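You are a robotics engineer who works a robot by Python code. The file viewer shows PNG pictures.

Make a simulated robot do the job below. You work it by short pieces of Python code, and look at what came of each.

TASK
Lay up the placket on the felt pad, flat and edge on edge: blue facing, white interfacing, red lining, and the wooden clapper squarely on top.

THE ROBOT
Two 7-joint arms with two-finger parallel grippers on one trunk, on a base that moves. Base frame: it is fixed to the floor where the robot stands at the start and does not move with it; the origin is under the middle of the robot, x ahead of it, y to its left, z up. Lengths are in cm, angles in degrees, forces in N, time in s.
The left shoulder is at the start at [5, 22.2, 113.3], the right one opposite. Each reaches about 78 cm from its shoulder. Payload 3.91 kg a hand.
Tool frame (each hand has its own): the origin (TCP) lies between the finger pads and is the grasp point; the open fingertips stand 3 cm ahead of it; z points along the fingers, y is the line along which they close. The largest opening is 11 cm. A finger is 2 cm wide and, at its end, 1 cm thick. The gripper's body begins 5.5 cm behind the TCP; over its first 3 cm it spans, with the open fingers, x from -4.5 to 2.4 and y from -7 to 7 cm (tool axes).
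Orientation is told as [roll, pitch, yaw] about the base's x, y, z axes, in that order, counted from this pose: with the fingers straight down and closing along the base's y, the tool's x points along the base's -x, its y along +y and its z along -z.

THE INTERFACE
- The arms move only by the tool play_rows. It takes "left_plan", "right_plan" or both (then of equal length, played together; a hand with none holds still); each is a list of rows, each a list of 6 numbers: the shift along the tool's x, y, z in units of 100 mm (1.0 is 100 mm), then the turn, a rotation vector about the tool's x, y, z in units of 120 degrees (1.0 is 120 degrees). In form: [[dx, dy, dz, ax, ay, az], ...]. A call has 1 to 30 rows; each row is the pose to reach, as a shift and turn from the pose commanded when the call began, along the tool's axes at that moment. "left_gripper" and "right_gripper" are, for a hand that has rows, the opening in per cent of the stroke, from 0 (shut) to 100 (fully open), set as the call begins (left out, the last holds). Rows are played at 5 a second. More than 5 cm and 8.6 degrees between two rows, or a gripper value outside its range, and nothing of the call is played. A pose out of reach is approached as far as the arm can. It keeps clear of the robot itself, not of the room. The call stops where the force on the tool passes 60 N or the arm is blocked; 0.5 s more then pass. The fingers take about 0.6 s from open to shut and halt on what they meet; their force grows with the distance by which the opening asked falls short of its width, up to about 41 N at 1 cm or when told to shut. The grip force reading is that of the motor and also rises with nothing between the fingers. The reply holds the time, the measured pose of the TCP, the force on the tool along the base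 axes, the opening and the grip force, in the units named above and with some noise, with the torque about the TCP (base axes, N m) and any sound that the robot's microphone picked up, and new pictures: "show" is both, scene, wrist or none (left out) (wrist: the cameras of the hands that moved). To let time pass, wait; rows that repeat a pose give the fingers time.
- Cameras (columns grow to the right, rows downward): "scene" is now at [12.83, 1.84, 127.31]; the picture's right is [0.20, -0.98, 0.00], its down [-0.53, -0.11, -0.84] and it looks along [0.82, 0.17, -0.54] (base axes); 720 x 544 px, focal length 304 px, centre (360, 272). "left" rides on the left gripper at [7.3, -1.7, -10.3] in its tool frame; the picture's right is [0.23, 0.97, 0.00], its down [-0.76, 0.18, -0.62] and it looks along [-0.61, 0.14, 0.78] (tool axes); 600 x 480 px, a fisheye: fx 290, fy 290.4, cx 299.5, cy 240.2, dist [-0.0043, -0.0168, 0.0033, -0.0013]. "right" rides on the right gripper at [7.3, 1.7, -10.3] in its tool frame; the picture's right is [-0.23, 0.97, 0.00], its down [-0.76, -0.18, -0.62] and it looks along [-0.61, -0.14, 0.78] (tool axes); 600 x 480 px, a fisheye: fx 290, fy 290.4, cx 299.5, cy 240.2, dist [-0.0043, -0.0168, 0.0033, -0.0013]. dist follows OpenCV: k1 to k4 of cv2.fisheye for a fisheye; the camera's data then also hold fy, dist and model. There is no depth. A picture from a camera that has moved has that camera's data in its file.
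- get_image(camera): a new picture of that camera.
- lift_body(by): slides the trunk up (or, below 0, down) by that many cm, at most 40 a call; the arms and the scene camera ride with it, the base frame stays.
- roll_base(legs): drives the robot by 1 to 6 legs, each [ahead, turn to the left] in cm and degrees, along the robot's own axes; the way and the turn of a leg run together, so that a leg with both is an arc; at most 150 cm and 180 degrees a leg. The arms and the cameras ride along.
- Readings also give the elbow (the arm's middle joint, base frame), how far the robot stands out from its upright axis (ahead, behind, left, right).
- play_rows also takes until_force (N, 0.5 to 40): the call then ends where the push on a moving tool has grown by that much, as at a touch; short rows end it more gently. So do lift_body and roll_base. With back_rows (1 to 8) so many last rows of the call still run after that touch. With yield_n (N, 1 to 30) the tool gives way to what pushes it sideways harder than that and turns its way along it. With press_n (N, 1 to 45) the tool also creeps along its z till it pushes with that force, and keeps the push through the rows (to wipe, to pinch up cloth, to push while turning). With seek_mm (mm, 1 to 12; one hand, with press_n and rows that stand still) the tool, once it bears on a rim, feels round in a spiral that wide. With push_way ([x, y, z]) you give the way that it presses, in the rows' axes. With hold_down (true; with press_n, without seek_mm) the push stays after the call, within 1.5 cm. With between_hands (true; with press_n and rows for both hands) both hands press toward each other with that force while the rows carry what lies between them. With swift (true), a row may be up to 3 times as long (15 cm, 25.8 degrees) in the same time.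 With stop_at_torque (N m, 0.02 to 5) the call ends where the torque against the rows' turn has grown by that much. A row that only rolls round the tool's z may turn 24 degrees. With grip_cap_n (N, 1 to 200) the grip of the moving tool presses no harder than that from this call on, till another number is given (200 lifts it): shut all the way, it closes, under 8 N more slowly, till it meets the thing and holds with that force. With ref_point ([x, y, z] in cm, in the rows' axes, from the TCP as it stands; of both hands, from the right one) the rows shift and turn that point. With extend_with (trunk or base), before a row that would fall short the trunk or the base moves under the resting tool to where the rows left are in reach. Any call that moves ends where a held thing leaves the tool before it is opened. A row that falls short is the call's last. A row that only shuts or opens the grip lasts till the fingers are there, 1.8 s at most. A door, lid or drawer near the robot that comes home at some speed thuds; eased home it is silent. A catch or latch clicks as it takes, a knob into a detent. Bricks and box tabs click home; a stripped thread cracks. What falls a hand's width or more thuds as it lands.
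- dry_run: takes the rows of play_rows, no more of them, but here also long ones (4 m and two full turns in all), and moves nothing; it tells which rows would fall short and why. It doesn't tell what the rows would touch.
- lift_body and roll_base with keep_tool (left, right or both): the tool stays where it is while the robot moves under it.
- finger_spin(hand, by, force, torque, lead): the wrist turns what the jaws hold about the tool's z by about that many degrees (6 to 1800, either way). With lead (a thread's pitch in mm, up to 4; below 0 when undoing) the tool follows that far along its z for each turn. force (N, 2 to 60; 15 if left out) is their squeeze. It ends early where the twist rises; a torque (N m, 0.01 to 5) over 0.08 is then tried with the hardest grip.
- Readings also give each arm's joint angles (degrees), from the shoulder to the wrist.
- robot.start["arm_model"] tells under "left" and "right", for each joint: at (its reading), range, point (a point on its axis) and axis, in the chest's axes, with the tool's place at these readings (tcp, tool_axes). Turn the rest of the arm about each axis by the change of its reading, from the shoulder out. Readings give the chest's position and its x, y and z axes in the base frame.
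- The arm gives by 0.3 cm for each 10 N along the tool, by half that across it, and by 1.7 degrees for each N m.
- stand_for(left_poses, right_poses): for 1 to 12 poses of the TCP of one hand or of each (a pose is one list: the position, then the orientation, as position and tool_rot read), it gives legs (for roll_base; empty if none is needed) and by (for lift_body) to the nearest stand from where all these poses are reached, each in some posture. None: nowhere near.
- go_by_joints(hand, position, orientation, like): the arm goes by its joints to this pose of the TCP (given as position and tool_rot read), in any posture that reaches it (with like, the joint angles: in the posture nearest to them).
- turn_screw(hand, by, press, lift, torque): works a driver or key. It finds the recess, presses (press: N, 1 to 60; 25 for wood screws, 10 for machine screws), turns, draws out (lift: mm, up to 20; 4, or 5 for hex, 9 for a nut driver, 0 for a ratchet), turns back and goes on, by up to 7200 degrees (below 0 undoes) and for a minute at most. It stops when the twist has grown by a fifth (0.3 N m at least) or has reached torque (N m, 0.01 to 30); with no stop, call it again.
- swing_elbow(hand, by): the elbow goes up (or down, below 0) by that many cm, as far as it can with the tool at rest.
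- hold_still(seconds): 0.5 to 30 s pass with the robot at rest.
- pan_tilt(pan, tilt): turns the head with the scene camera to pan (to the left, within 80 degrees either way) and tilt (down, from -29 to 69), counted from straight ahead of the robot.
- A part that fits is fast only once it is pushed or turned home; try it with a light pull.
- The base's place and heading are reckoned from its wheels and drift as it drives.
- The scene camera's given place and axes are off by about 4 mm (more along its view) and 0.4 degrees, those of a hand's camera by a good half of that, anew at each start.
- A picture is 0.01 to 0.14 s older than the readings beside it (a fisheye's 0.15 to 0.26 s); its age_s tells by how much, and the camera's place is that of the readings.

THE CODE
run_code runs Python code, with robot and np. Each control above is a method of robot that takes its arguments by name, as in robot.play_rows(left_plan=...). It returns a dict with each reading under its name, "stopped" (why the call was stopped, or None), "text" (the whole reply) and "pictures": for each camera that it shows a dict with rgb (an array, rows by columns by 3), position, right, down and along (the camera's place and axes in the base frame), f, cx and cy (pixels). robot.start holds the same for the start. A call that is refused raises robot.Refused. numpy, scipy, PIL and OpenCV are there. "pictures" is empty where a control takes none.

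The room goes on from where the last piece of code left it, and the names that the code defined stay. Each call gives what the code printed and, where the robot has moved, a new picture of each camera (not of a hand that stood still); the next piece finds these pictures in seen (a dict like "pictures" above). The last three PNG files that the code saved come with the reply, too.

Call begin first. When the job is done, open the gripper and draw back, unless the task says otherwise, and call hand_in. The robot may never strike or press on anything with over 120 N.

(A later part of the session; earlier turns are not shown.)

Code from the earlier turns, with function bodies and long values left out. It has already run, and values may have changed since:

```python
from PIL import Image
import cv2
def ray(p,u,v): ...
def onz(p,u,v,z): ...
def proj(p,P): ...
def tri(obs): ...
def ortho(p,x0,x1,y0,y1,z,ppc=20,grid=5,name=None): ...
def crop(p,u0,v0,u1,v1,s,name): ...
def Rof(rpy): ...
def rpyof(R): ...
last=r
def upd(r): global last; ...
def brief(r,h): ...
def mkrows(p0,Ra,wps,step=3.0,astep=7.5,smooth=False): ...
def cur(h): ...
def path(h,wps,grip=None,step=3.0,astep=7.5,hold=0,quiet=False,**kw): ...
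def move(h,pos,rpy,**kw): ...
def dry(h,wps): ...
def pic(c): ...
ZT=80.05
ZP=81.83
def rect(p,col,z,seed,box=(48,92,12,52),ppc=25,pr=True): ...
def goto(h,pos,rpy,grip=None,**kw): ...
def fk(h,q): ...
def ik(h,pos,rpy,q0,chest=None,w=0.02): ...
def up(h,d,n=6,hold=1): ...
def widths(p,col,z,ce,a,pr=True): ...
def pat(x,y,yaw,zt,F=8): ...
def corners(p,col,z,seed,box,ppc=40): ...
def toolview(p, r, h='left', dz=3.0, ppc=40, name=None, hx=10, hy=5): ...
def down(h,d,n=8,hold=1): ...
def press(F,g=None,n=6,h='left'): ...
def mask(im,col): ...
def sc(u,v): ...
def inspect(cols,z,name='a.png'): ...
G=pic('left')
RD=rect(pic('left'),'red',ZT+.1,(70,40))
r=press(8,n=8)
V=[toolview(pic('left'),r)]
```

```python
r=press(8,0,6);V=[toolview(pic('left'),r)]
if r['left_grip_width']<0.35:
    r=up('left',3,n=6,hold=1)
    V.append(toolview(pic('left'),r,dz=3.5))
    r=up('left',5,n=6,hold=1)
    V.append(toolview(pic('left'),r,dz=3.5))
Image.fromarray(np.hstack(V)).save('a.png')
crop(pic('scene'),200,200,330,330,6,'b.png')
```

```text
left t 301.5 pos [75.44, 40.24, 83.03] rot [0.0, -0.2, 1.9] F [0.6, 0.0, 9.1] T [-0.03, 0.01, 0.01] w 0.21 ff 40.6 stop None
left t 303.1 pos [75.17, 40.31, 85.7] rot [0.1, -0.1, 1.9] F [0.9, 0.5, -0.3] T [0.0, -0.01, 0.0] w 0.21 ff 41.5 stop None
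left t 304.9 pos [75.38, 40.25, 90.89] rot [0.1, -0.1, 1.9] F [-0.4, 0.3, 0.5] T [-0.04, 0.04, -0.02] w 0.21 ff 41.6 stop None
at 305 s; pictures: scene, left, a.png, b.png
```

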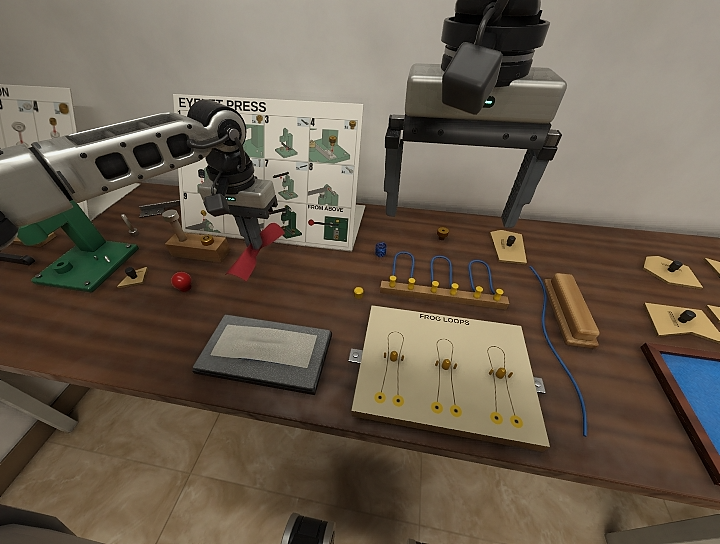

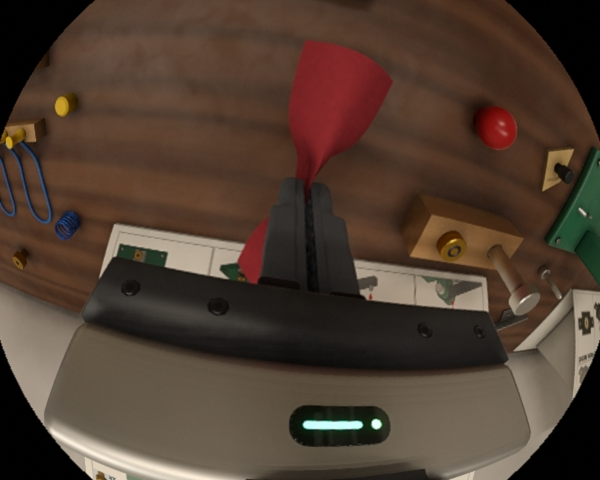

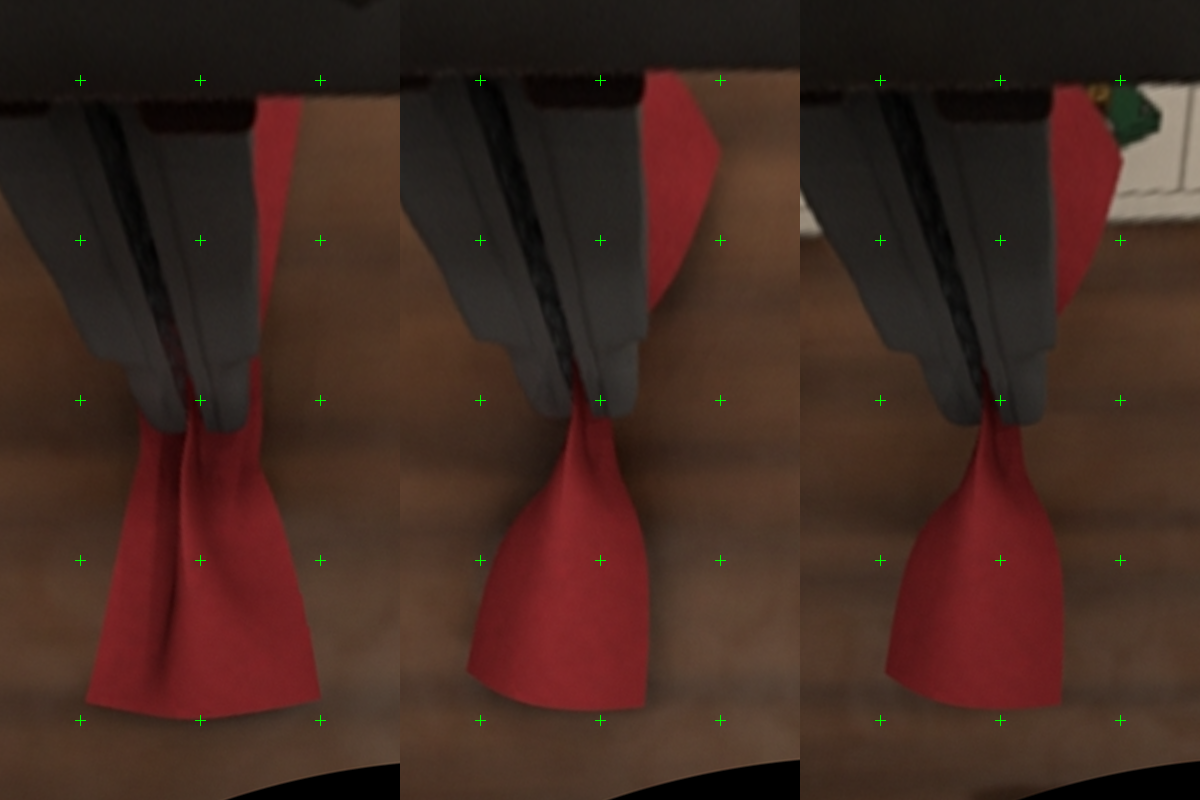

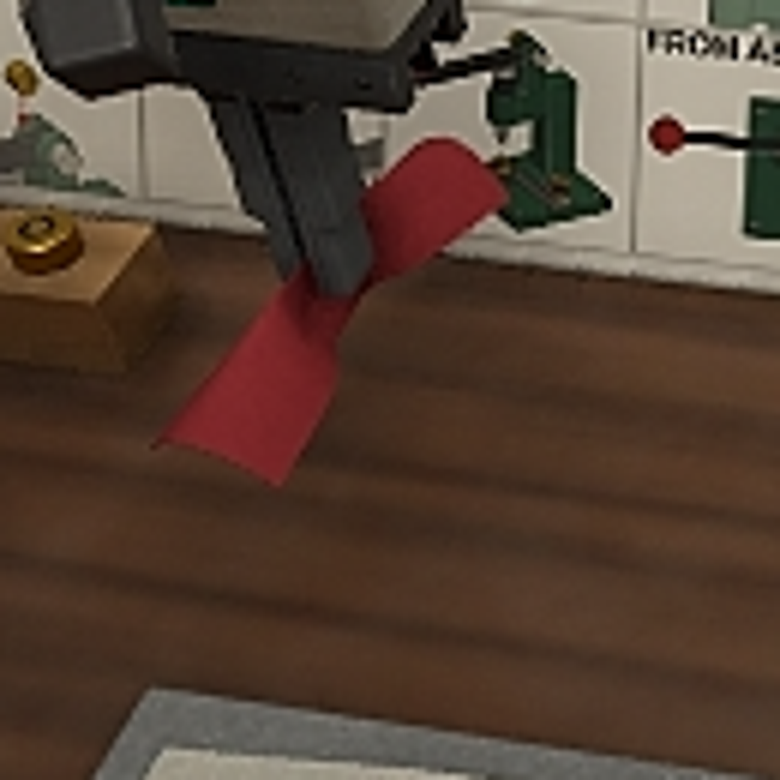

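```python
r=path('left',[([72,39,92],[0,0,10]),([58.85,31.45,91],[0,0,95.9])],step=1.5,astep=4,hold=1)
r=move('left',[58.85,31.45,87.6],[0,0,95.9],step=1,hold=2)
p=pic('left');sp=pic('scene')
Image.fromarray(np.hstack([toolview(p,r,dz=r['left_position'][2]-82.0),toolview(p,r,dz=3.5)])).save('a.png')
crop(sp,190,300,340,400,7,'b.png')
```

```text
left t 310.7 pos [58.87, 31.31, 90.71] rot [-0.1, -0.3, 95.8] F [-0.3, 0.8, -0.1] T [0.0, 0.03, -0.05] w 0.24 ff 40.7 stop None
left t 312.0 pos [58.7, 31.61, 87.71] rot [-0.1, 0.1, 95.7] F [0.8, 0.1, 0.4] T [-0.01, -0.04, -0.05] w 0.24 ff 41.1 stop None
at 312 s; pictures: scene, left, a.png, b.png
```

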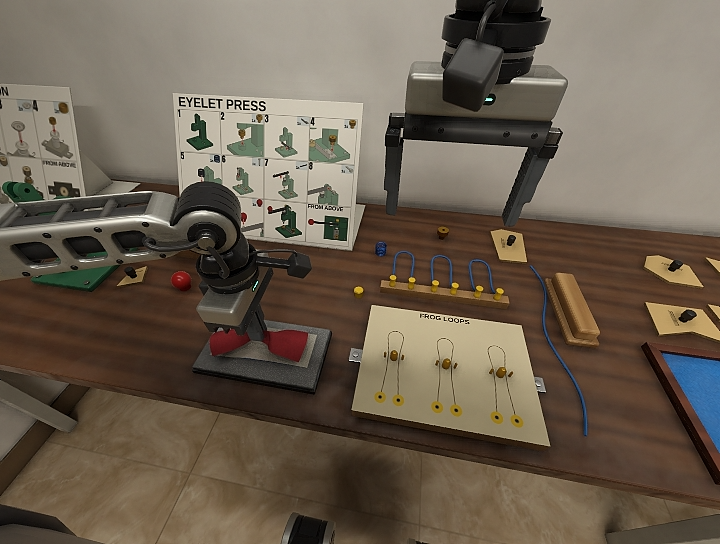

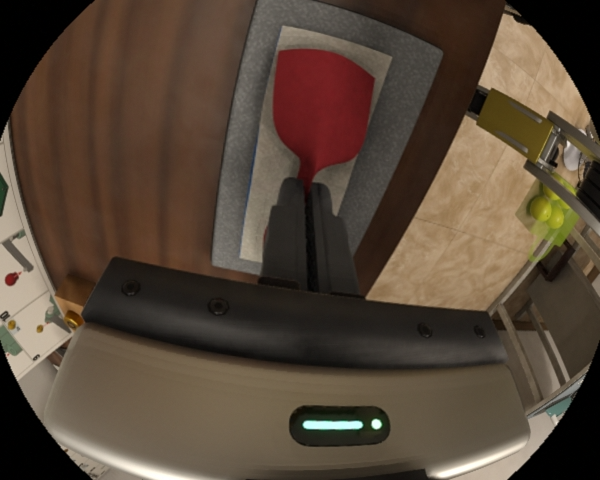

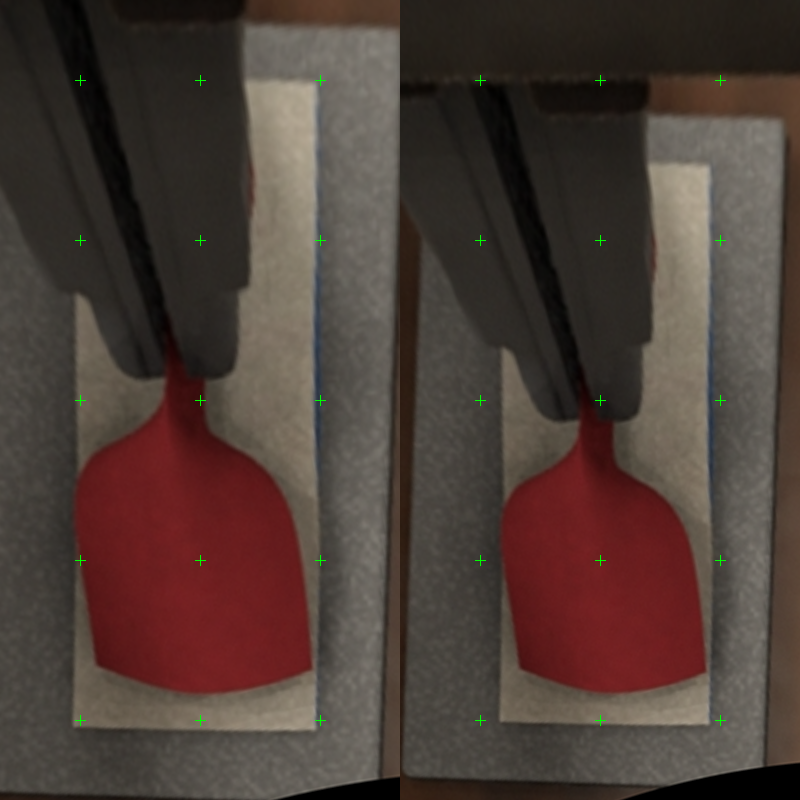

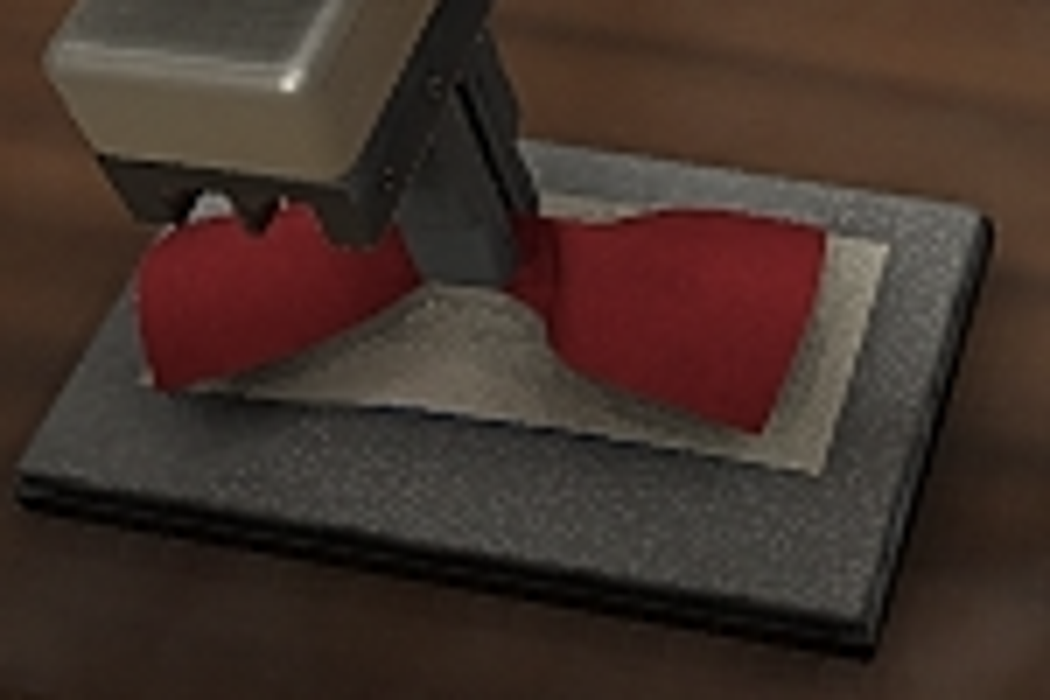

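```python
V=[];U=[]
for z in (86.8,86.1,85.5):
    r=down('left',last['left_position'][2]-z,n=5)
    V.append(toolview(pic('left'),r,dz=r['left_position'][2]-82.05))
    U.append(cv2.resize(pic('scene')['rgb'][310:390,195:335],None,fx=5,fy=5,interpolation=cv2.INTER_CUBIC))
Image.fromarray(np.hstack(V)).save('a.png');Image.fromarray(np.vstack(U)).save('b.png')
```

```text
left t 313.4 pos [58.66, 31.5, 86.7] rot [-0.1, 0.1, 95.7] F [-0.8, -0.2, -0.1] T [-0.01, 0.04, -0.06] w 0.24 ff 41.3 stop None
left t 314.7 pos [58.67, 31.6, 86.1] rot [-0.1, 0.1, 95.7] F [0.5, -0.7, -0.2] T [-0.01, 0.01, -0.03] w 0.24 ff 41.3 stop None
left t 316.0 pos [58.77, 31.61, 85.43] rot [-0.1, 0.1, 95.7] F [-0.1, 0.2, -0.3] T [-0.01, 0.04, -0.03] w 0.24 ff 41.3 stop None
at 316 s; pictures: scene, left, a.png, b.png
```

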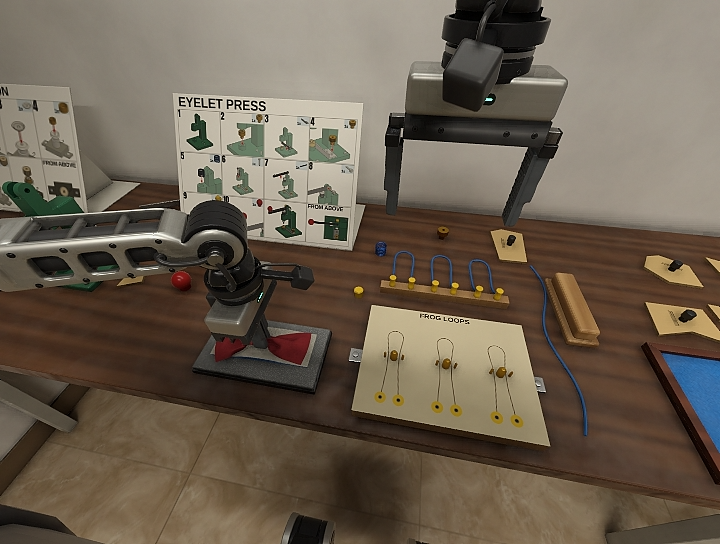

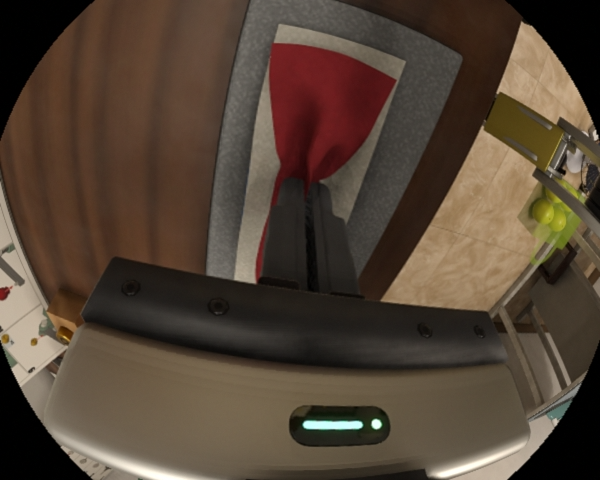

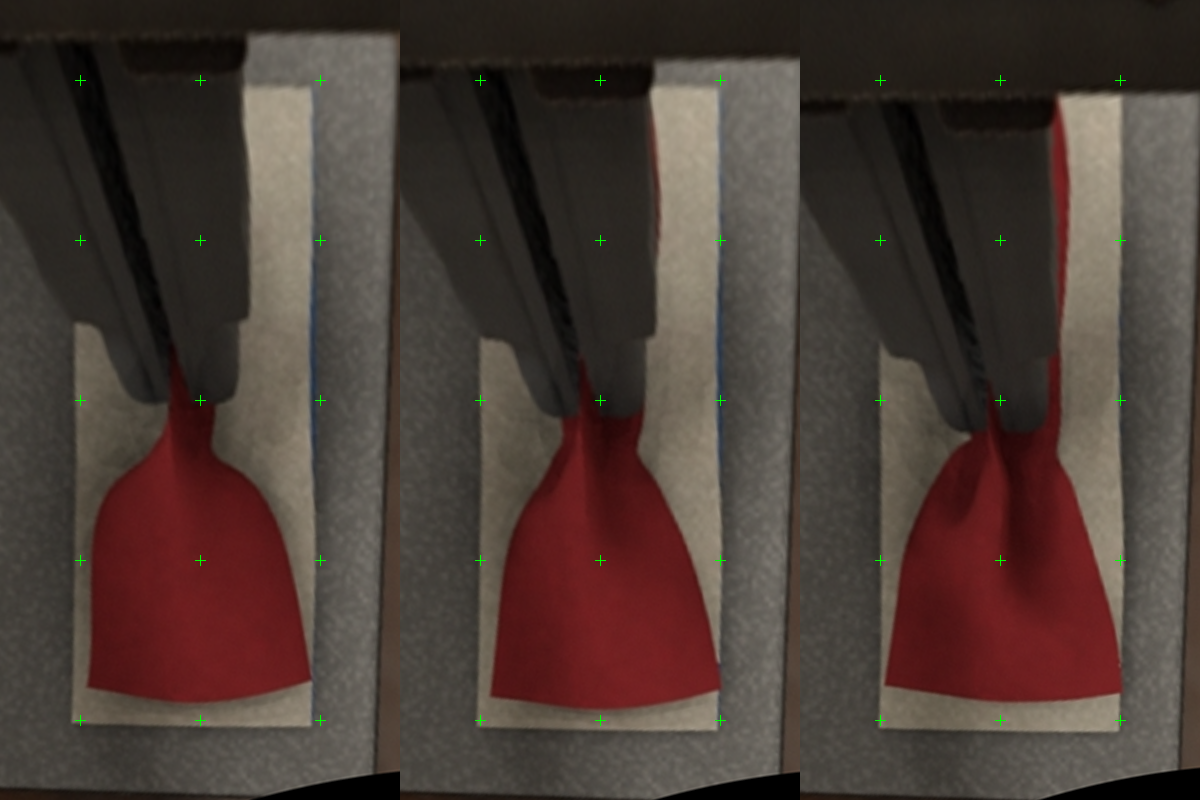

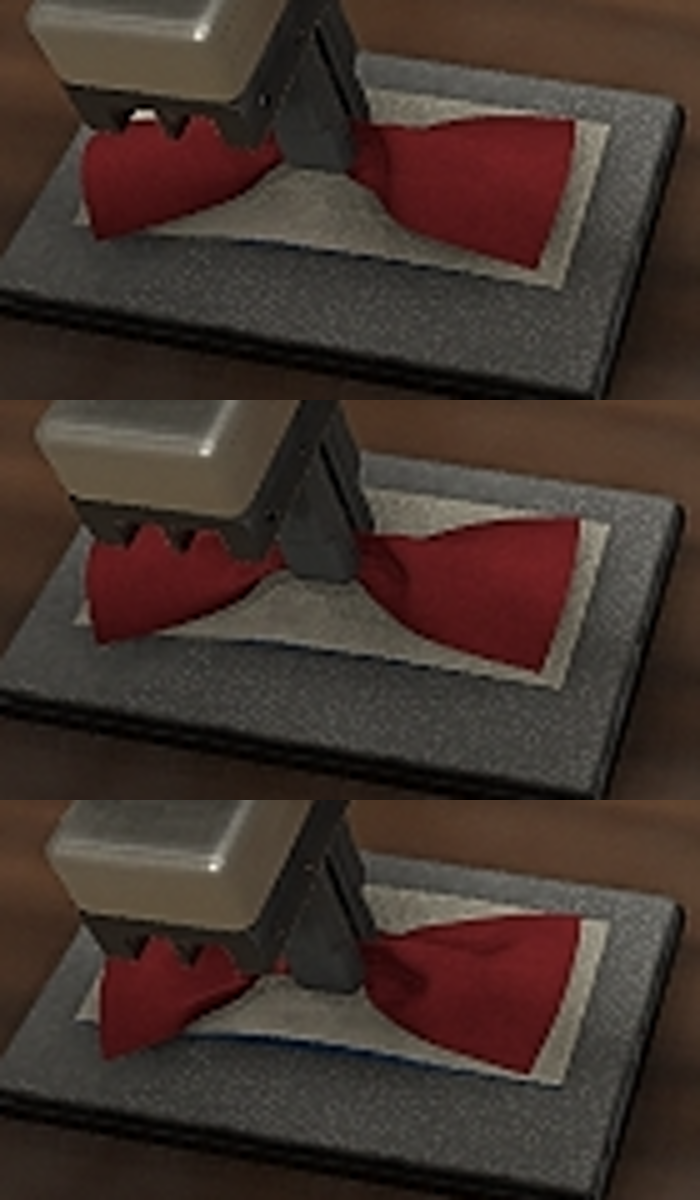

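```python
r=up('left',5,n=10)
V=[toolview(pic('left'),r,dz=r['left_position'][2]-82.05),toolview(pic('left'),r,dz=3.5)]
Image.fromarray(np.hstack(V)).save('a.png')
r=path('left',[([73,32.5,91],[0,0,95.7])],step=1.2,hold=1)
r=move('left',[73,32.5,86.5],[0,0,95.7],step=1,hold=2)
sp=pic('scene');crop(sp,230,220,370,330,7,'b.png')
```

```text
left t 318.5 pos [58.71, 31.69, 90.49] rot [-0.1, 0.1, 95.7] F [0.1, 0.6, -0.1] T [0.02, 0.0, -0.03] w 0.24 ff 40.3 stop None
left t 321.3 pos [73.11, 32.4, 91.03] rot [-0.1, 0.1, 95.7] F [-1.1, -0.4, -0.6] T [0.02, 0.01, -0.06] w 0.24 ff 40.9 stop None
left t 322.8 pos [73.07, 32.7, 86.58] rot [0.2, 0.0, 95.9] F [0.0, -0.4, 0.2] T [-0.02, 0.03, -0.03] w 0.24 ff 41.1 stop None
at 323 s; pictures: scene, left, a.png, b.png
```

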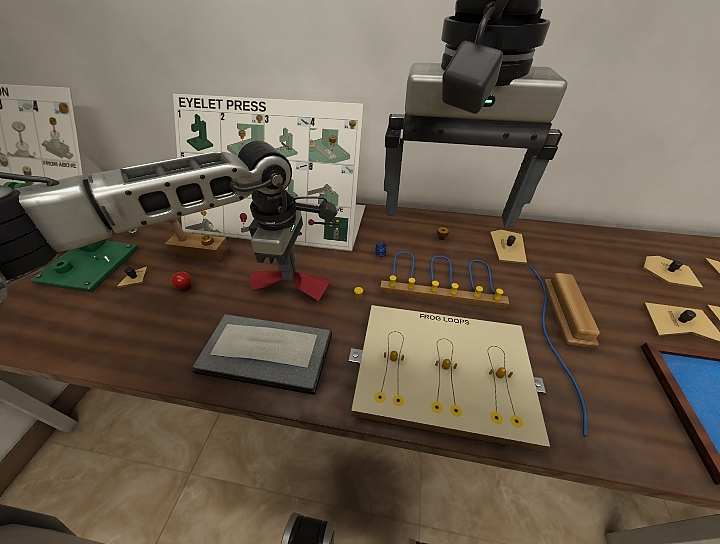

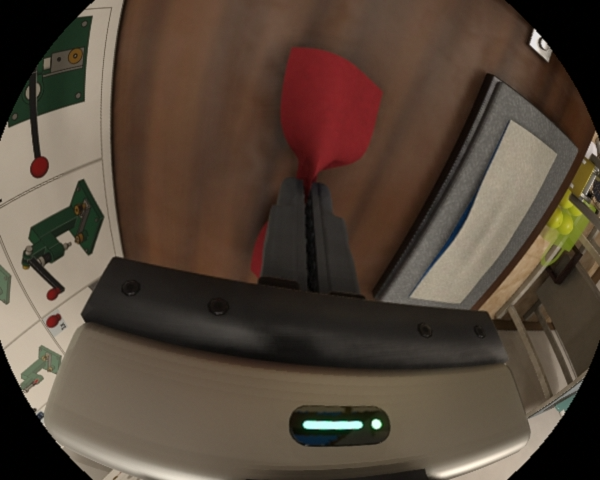

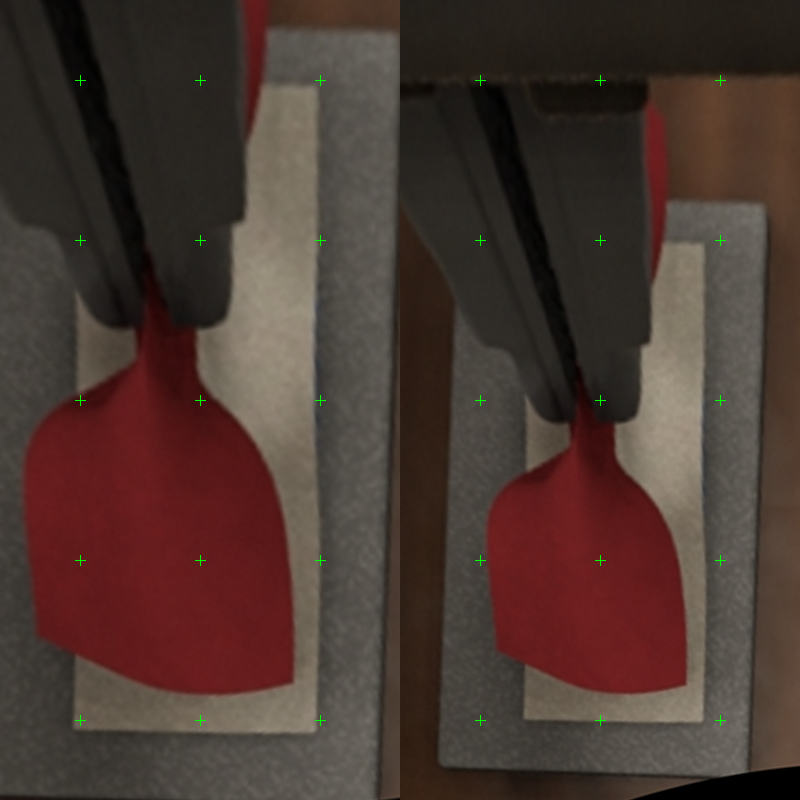

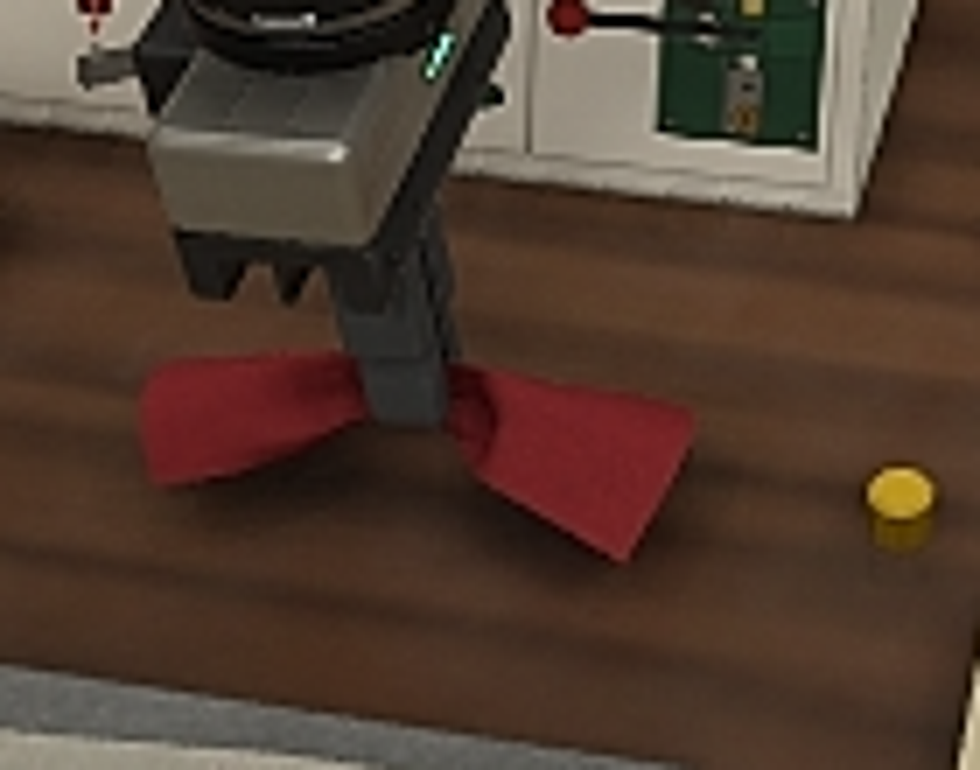

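```python
V=[];U=[]
def snap(r,z):
    V.append(toolview(pic('left'),r,dz=r['left_position'][2]-z))
    U.append(cv2.resize(pic('scene')['rgb'][255:315,235:345],None,fx=6,fy=6,interpolation=cv2.INTER_CUBIC))
r=down('left',last['left_position'][2]-84.25,n=8);snap(r,80.15)
r=upd(robot.play_rows(left_plan=[[0]*6]*4,left_gripper=12));brief(r,'left');snap(r,80.15)
r=upd(robot.play_rows(left_plan=[[0]*6]*4,left_gripper=50));brief(r,'left');snap(r,80.15)
Image.fromarray(np.hstack(V)).save('a.png');Image.fromarray(np.vstack(U)).save('b.png')
```

```text
left t 325.5 pos [72.96, 32.71, 84.33] rot [0.2, -0.1, 95.9] F [-0.9, 0.7, -0.3] T [-0.01, -0.01, -0.03] w 0.24 ff 40.6 stop None
left t 326.7 pos [72.96, 32.71, 84.32] rot [0.2, -0.1, 95.9] F [0.3, 0.6, -0.5] T [-0.01, -0.03, -0.02] w 1.28 ff 0.0 stop None
left t 327.9 pos [72.96, 32.72, 84.32] rot [0.2, -0.1, 95.9] F [0.1, 0.4, 0.0] T [-0.01, 0.0, -0.01] w 5.46 ff 0.1 stop None
at 328 s; pictures: scene, left, a.png, b.png
```

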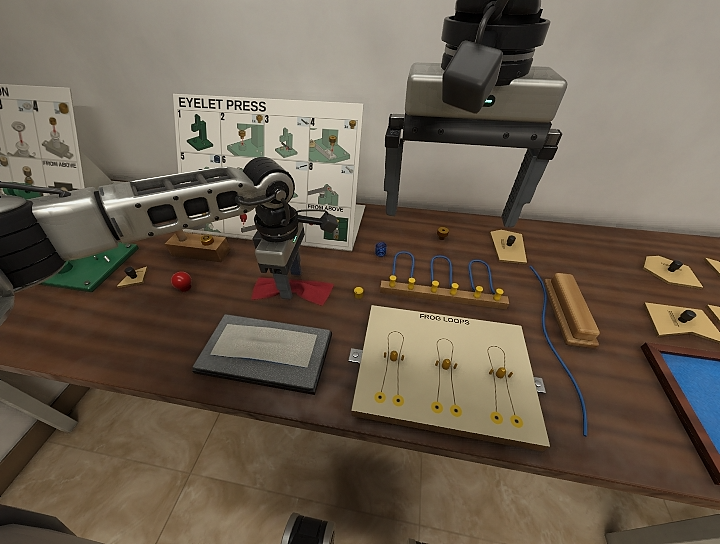

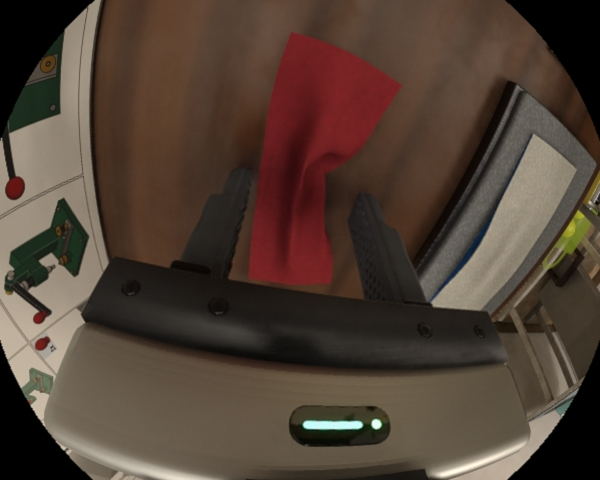

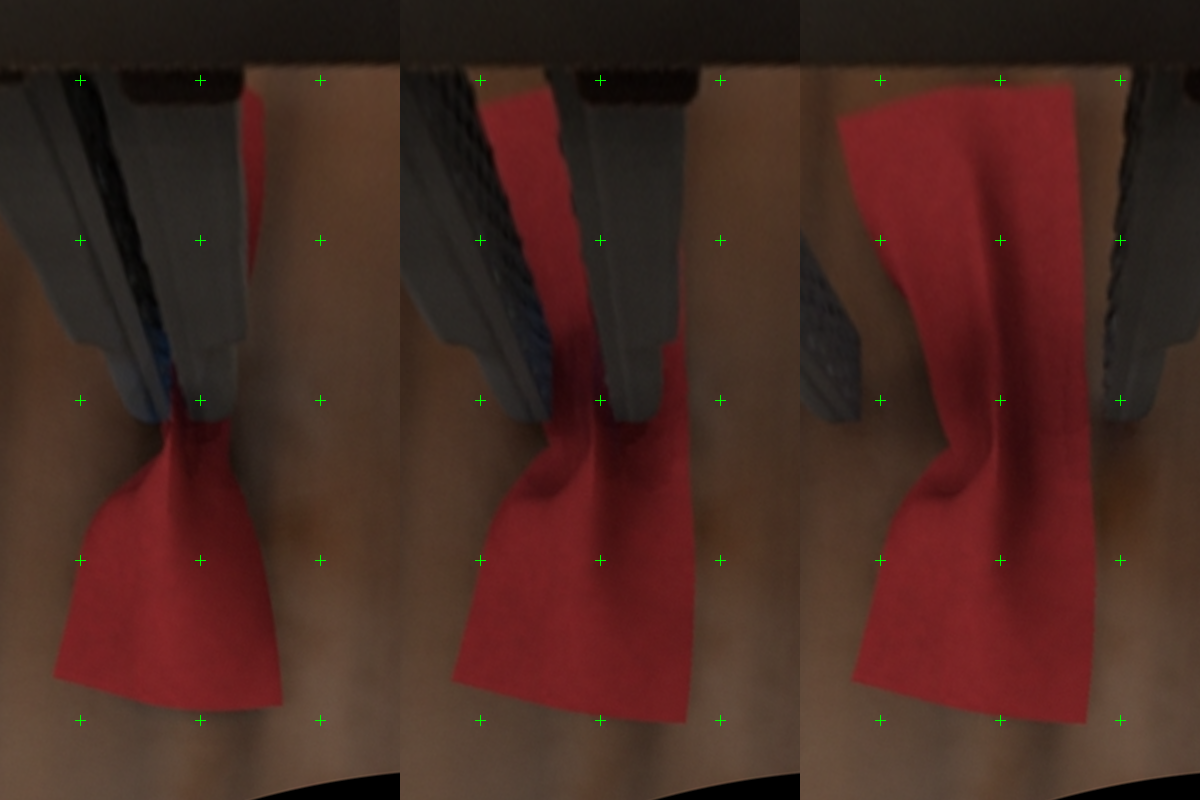

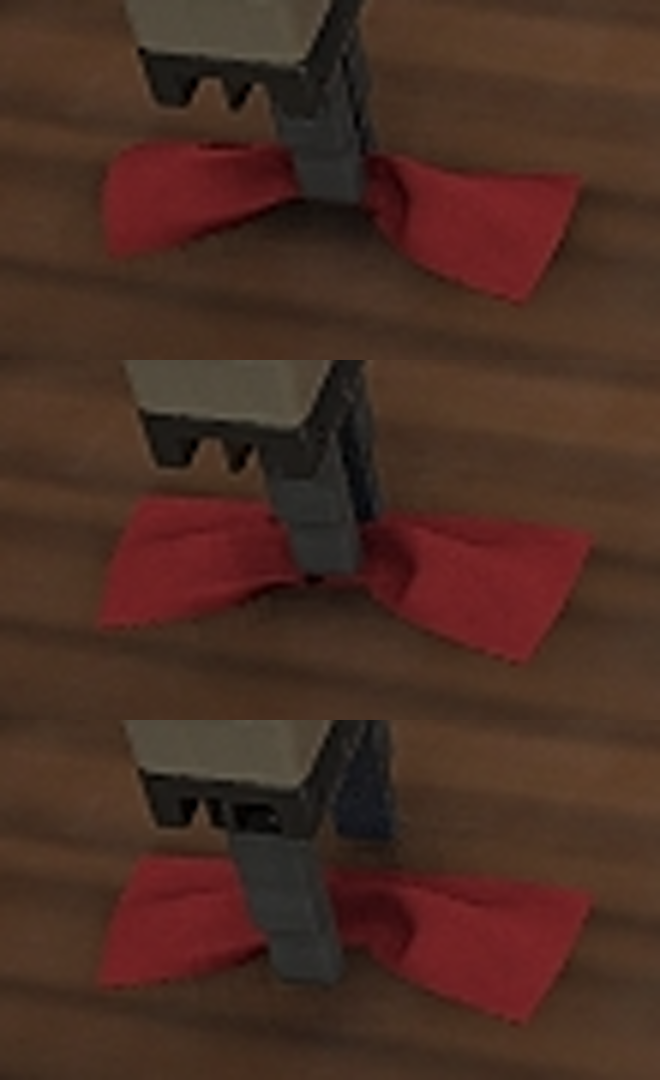

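```python
r=up('left',6,n=5)
r=path('left',[([73,32.5,92],[0,0,95.7]),([68,34,92],[0,0,5])],grip=100,hold=1)
r=move('left',[66.5,34,88.5],[0,0,5],hold=3)
p=pic('left');crop(p,170,130,470,290,4,'a.png')
sp=pic('scene');crop(sp,235,255,345,315,10,'b.png')
```

```text
left t 329.3 pos [72.79, 32.54, 90.18] rot [0.2, -0.1, 95.9] F [0.4, 0.2, -0.1] T [0.01, -0.01, -0.03] w 5.46 ff 0.0 stop None
left t 332.5 pos [68.1, 33.98, 91.77] rot [-0.1, 0.0, 5.1] F [0.0, 0.9, 0.3] T [0.01, -0.02, 0.02] w 11.01 ff 0.0 stop None
left t 333.5 pos [66.66, 34.14, 88.34] rot [0.0, -0.1, 4.8] F [-0.4, -0.3, 0.2] T [-0.04, 0.01, -0.04] w 11.01 ff 0.0 stop None
at 334 s; pictures: scene, left, a.png, b.png
```

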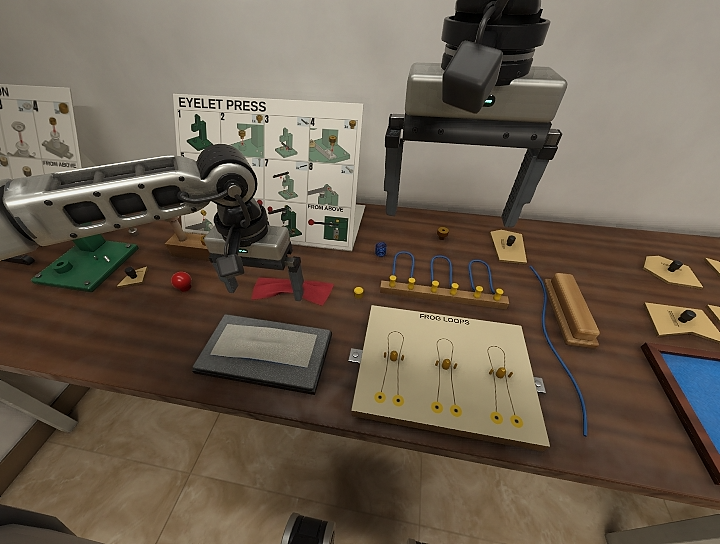

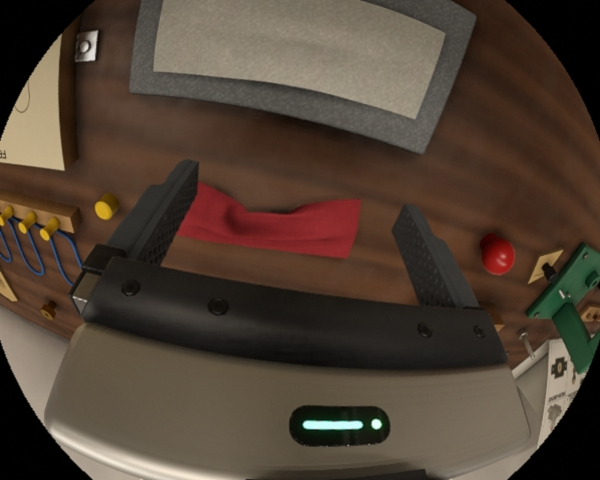

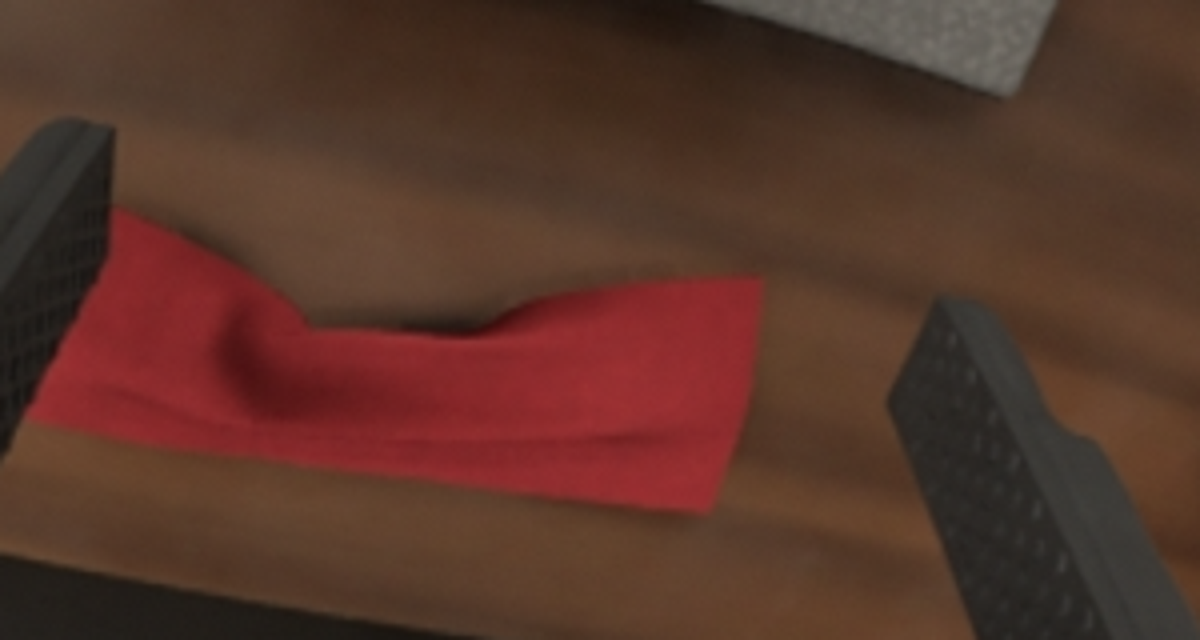

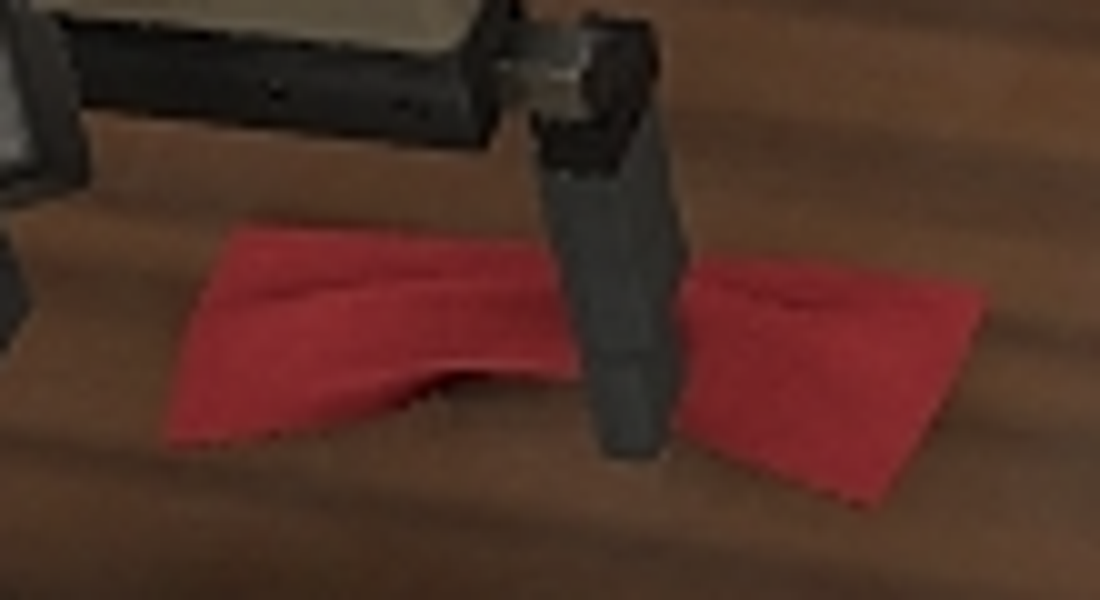

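```python
r=move('left',[70.7,32.5,88],[0,0,5.9],grip=72,hold=1)
r=goto('left',[70.7,32.5,84.5],[0,0,5.9])
r=down('left',r['left_position'][2]-83.3,n=5)
V=[]
r=press(3,n=7);V.append(ortho(pic('left'),66,79,22,43,80.15,40,0))
r=press(3,81,4);V.append(ortho(pic('left'),66,79,22,43,80.15,40,0))
r=press(3,90,4);V.append(ortho(pic('left'),66,79,22,43,80.15,40,0))
Image.fromarray(np.vstack(V)).save('a.png')
sp=pic('scene');crop(sp,235,255,345,315,10,'b.png')
```

```text
left t 334.4 pos [70.46, 32.35, 88.15] rot [0.0, 0.2, 5.9] F [0.2, 0.1, -0.2] T [-0.01, 0.0, 0.0] w 7.9 ff 0.1 stop None
left t 335.9 pos [70.66, 32.5, 84.52] rot [0.0, 0.1, 5.9] F [-0.4, -0.5, 0.3] T [0.02, 0.01, 0.0] w 7.9 ff 0.2 stop None
left t 337.2 pos [70.76, 32.59, 83.46] rot [0.0, 0.1, 5.9] F [0.8, 0.1, -0.2] T [0.0, 0.0, -0.02] w 7.9 ff 0.1 stop None
left t 338.8 pos [70.68, 32.65, 83.1] rot [0.1, 0.0, 5.9] F [-0.1, -0.2, 3.8] T [0.03, 0.03, 0.0] w 7.9 ff 0.0 stop None
left t 340.0 pos [70.7, 32.63, 83.1] rot [0.1, 0.0, 5.9] F [-1.1, -0.4, 5.3] T [0.01, 0.0, 0.0] w 8.87 ff 0.1 stop None
left t 341.3 pos [70.71, 32.61, 83.1] rot [0.0, -0.3, 5.8] F [-0.1, -1.2, 3.3] T [0.07, 0.01, 0.02] w 9.88 ff 0.1 stop None
at 341 s; pictures: scene, left, a.png, b.png
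```

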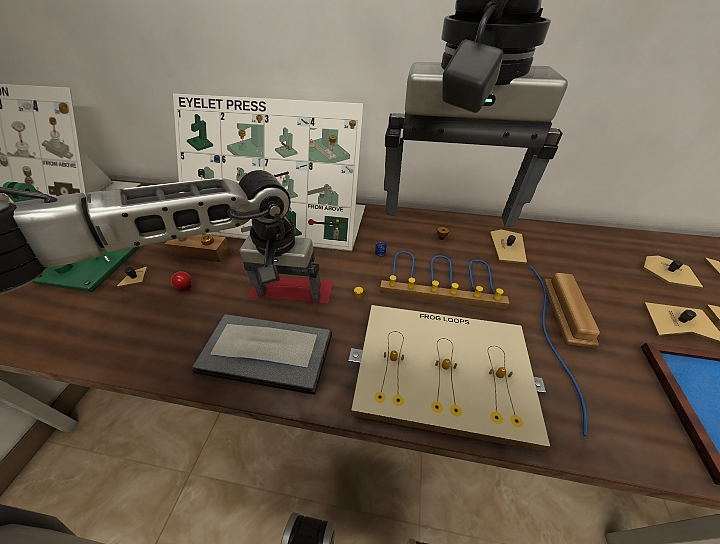

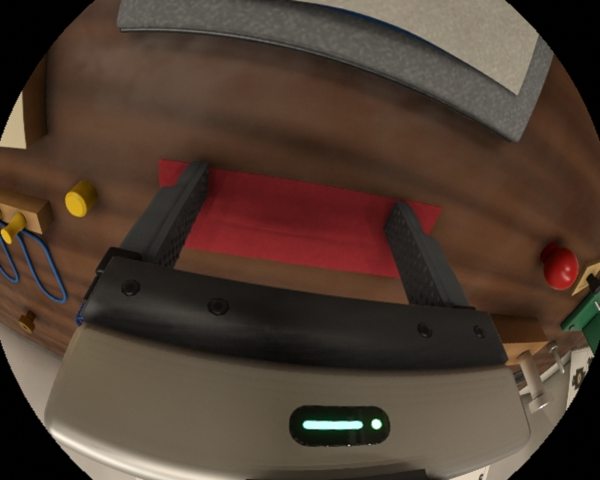

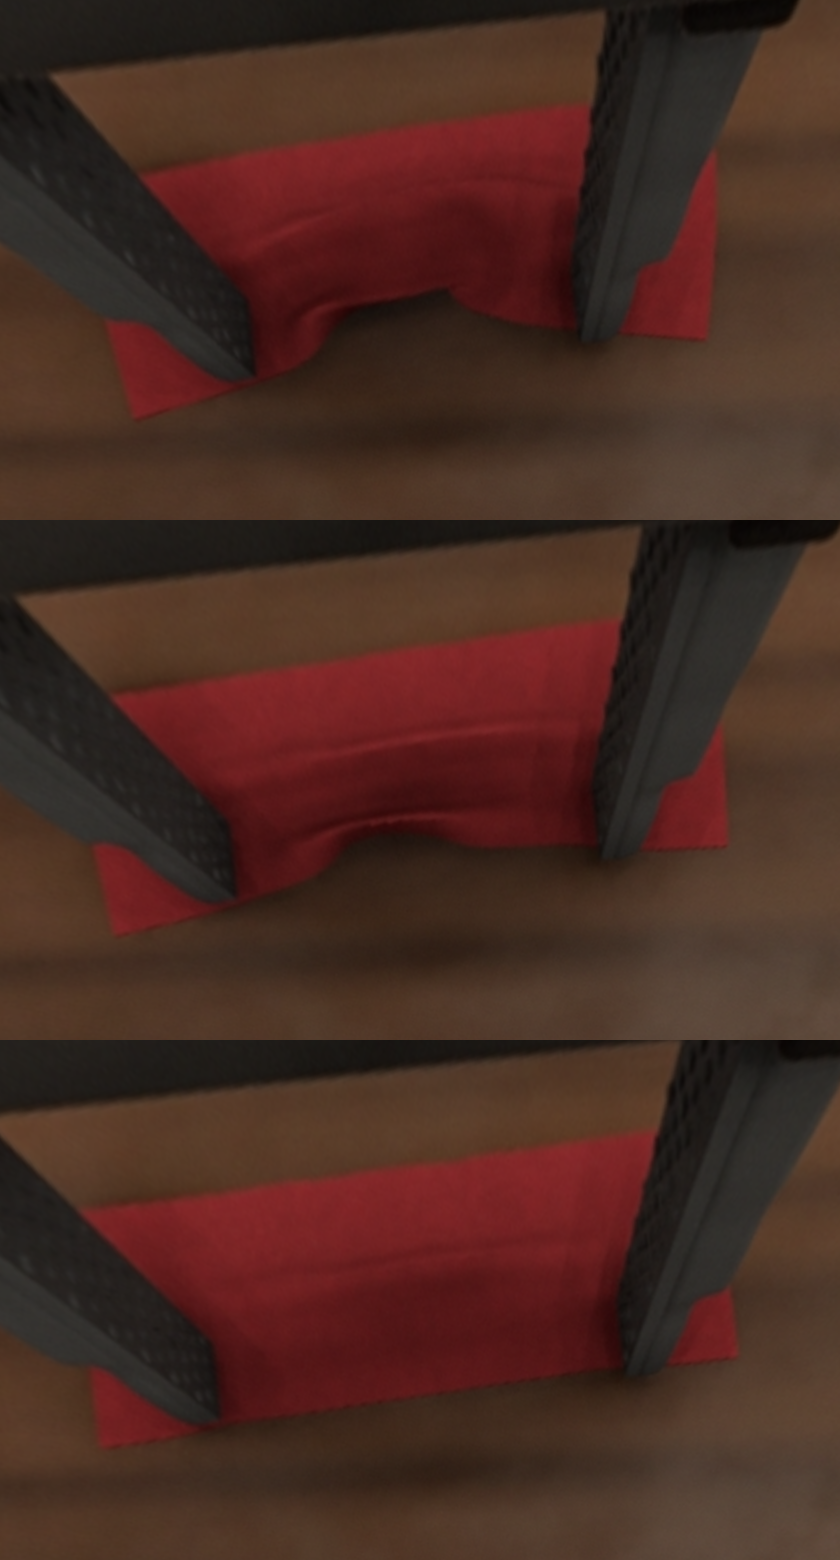

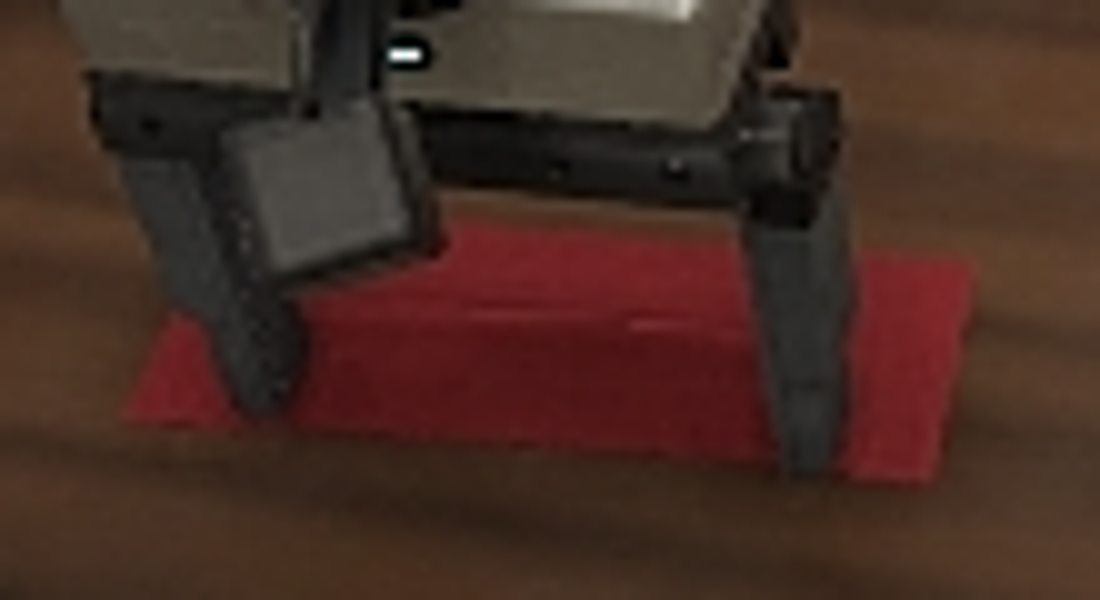

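```python
r=up('left',4,n=6)
r=path('left',[([71,32.5,91],[0,0,6]),([73,32.5,91],[0,0,97])],hold=1,grip=70)
r=goto('left',[73.3,32.7,86],[0,0,97.5])
p=pic('left');RD=rect(p,'red',ZT+.1,(73,28),box=(64,84,18,46))
toolview(p,r,dz=r['left_position'][2]-80.15,name='a.png');
```

```text
left t 343.0 pos [70.75, 32.53, 87.0] rot [0.0, -0.2, 5.8] F [0.9, 0.8, 0.2] T [-0.01, -0.02, 0.04] w 9.88 ff 0.1 stop None
left t 346.6 pos [73.09, 32.51, 90.98] rot [0.0, -0.1, 97.4] F [0.3, 0.1, -0.2] T [0.0, 0.03, 0.01] w 7.69 ff 0.0 stop None
left t 348.9 pos [73.35, 32.72, 85.94] rot [0.0, 0.4, 97.4] F [0.3, 1.1, -0.1] T [-0.03, -0.01, -0.02] w 7.69 ff 0.1 stop None
red c [72.73 33.01] L 15.90 W 5.66 ang 97.81
at 349 s; pictures: scene, left, a.png
```

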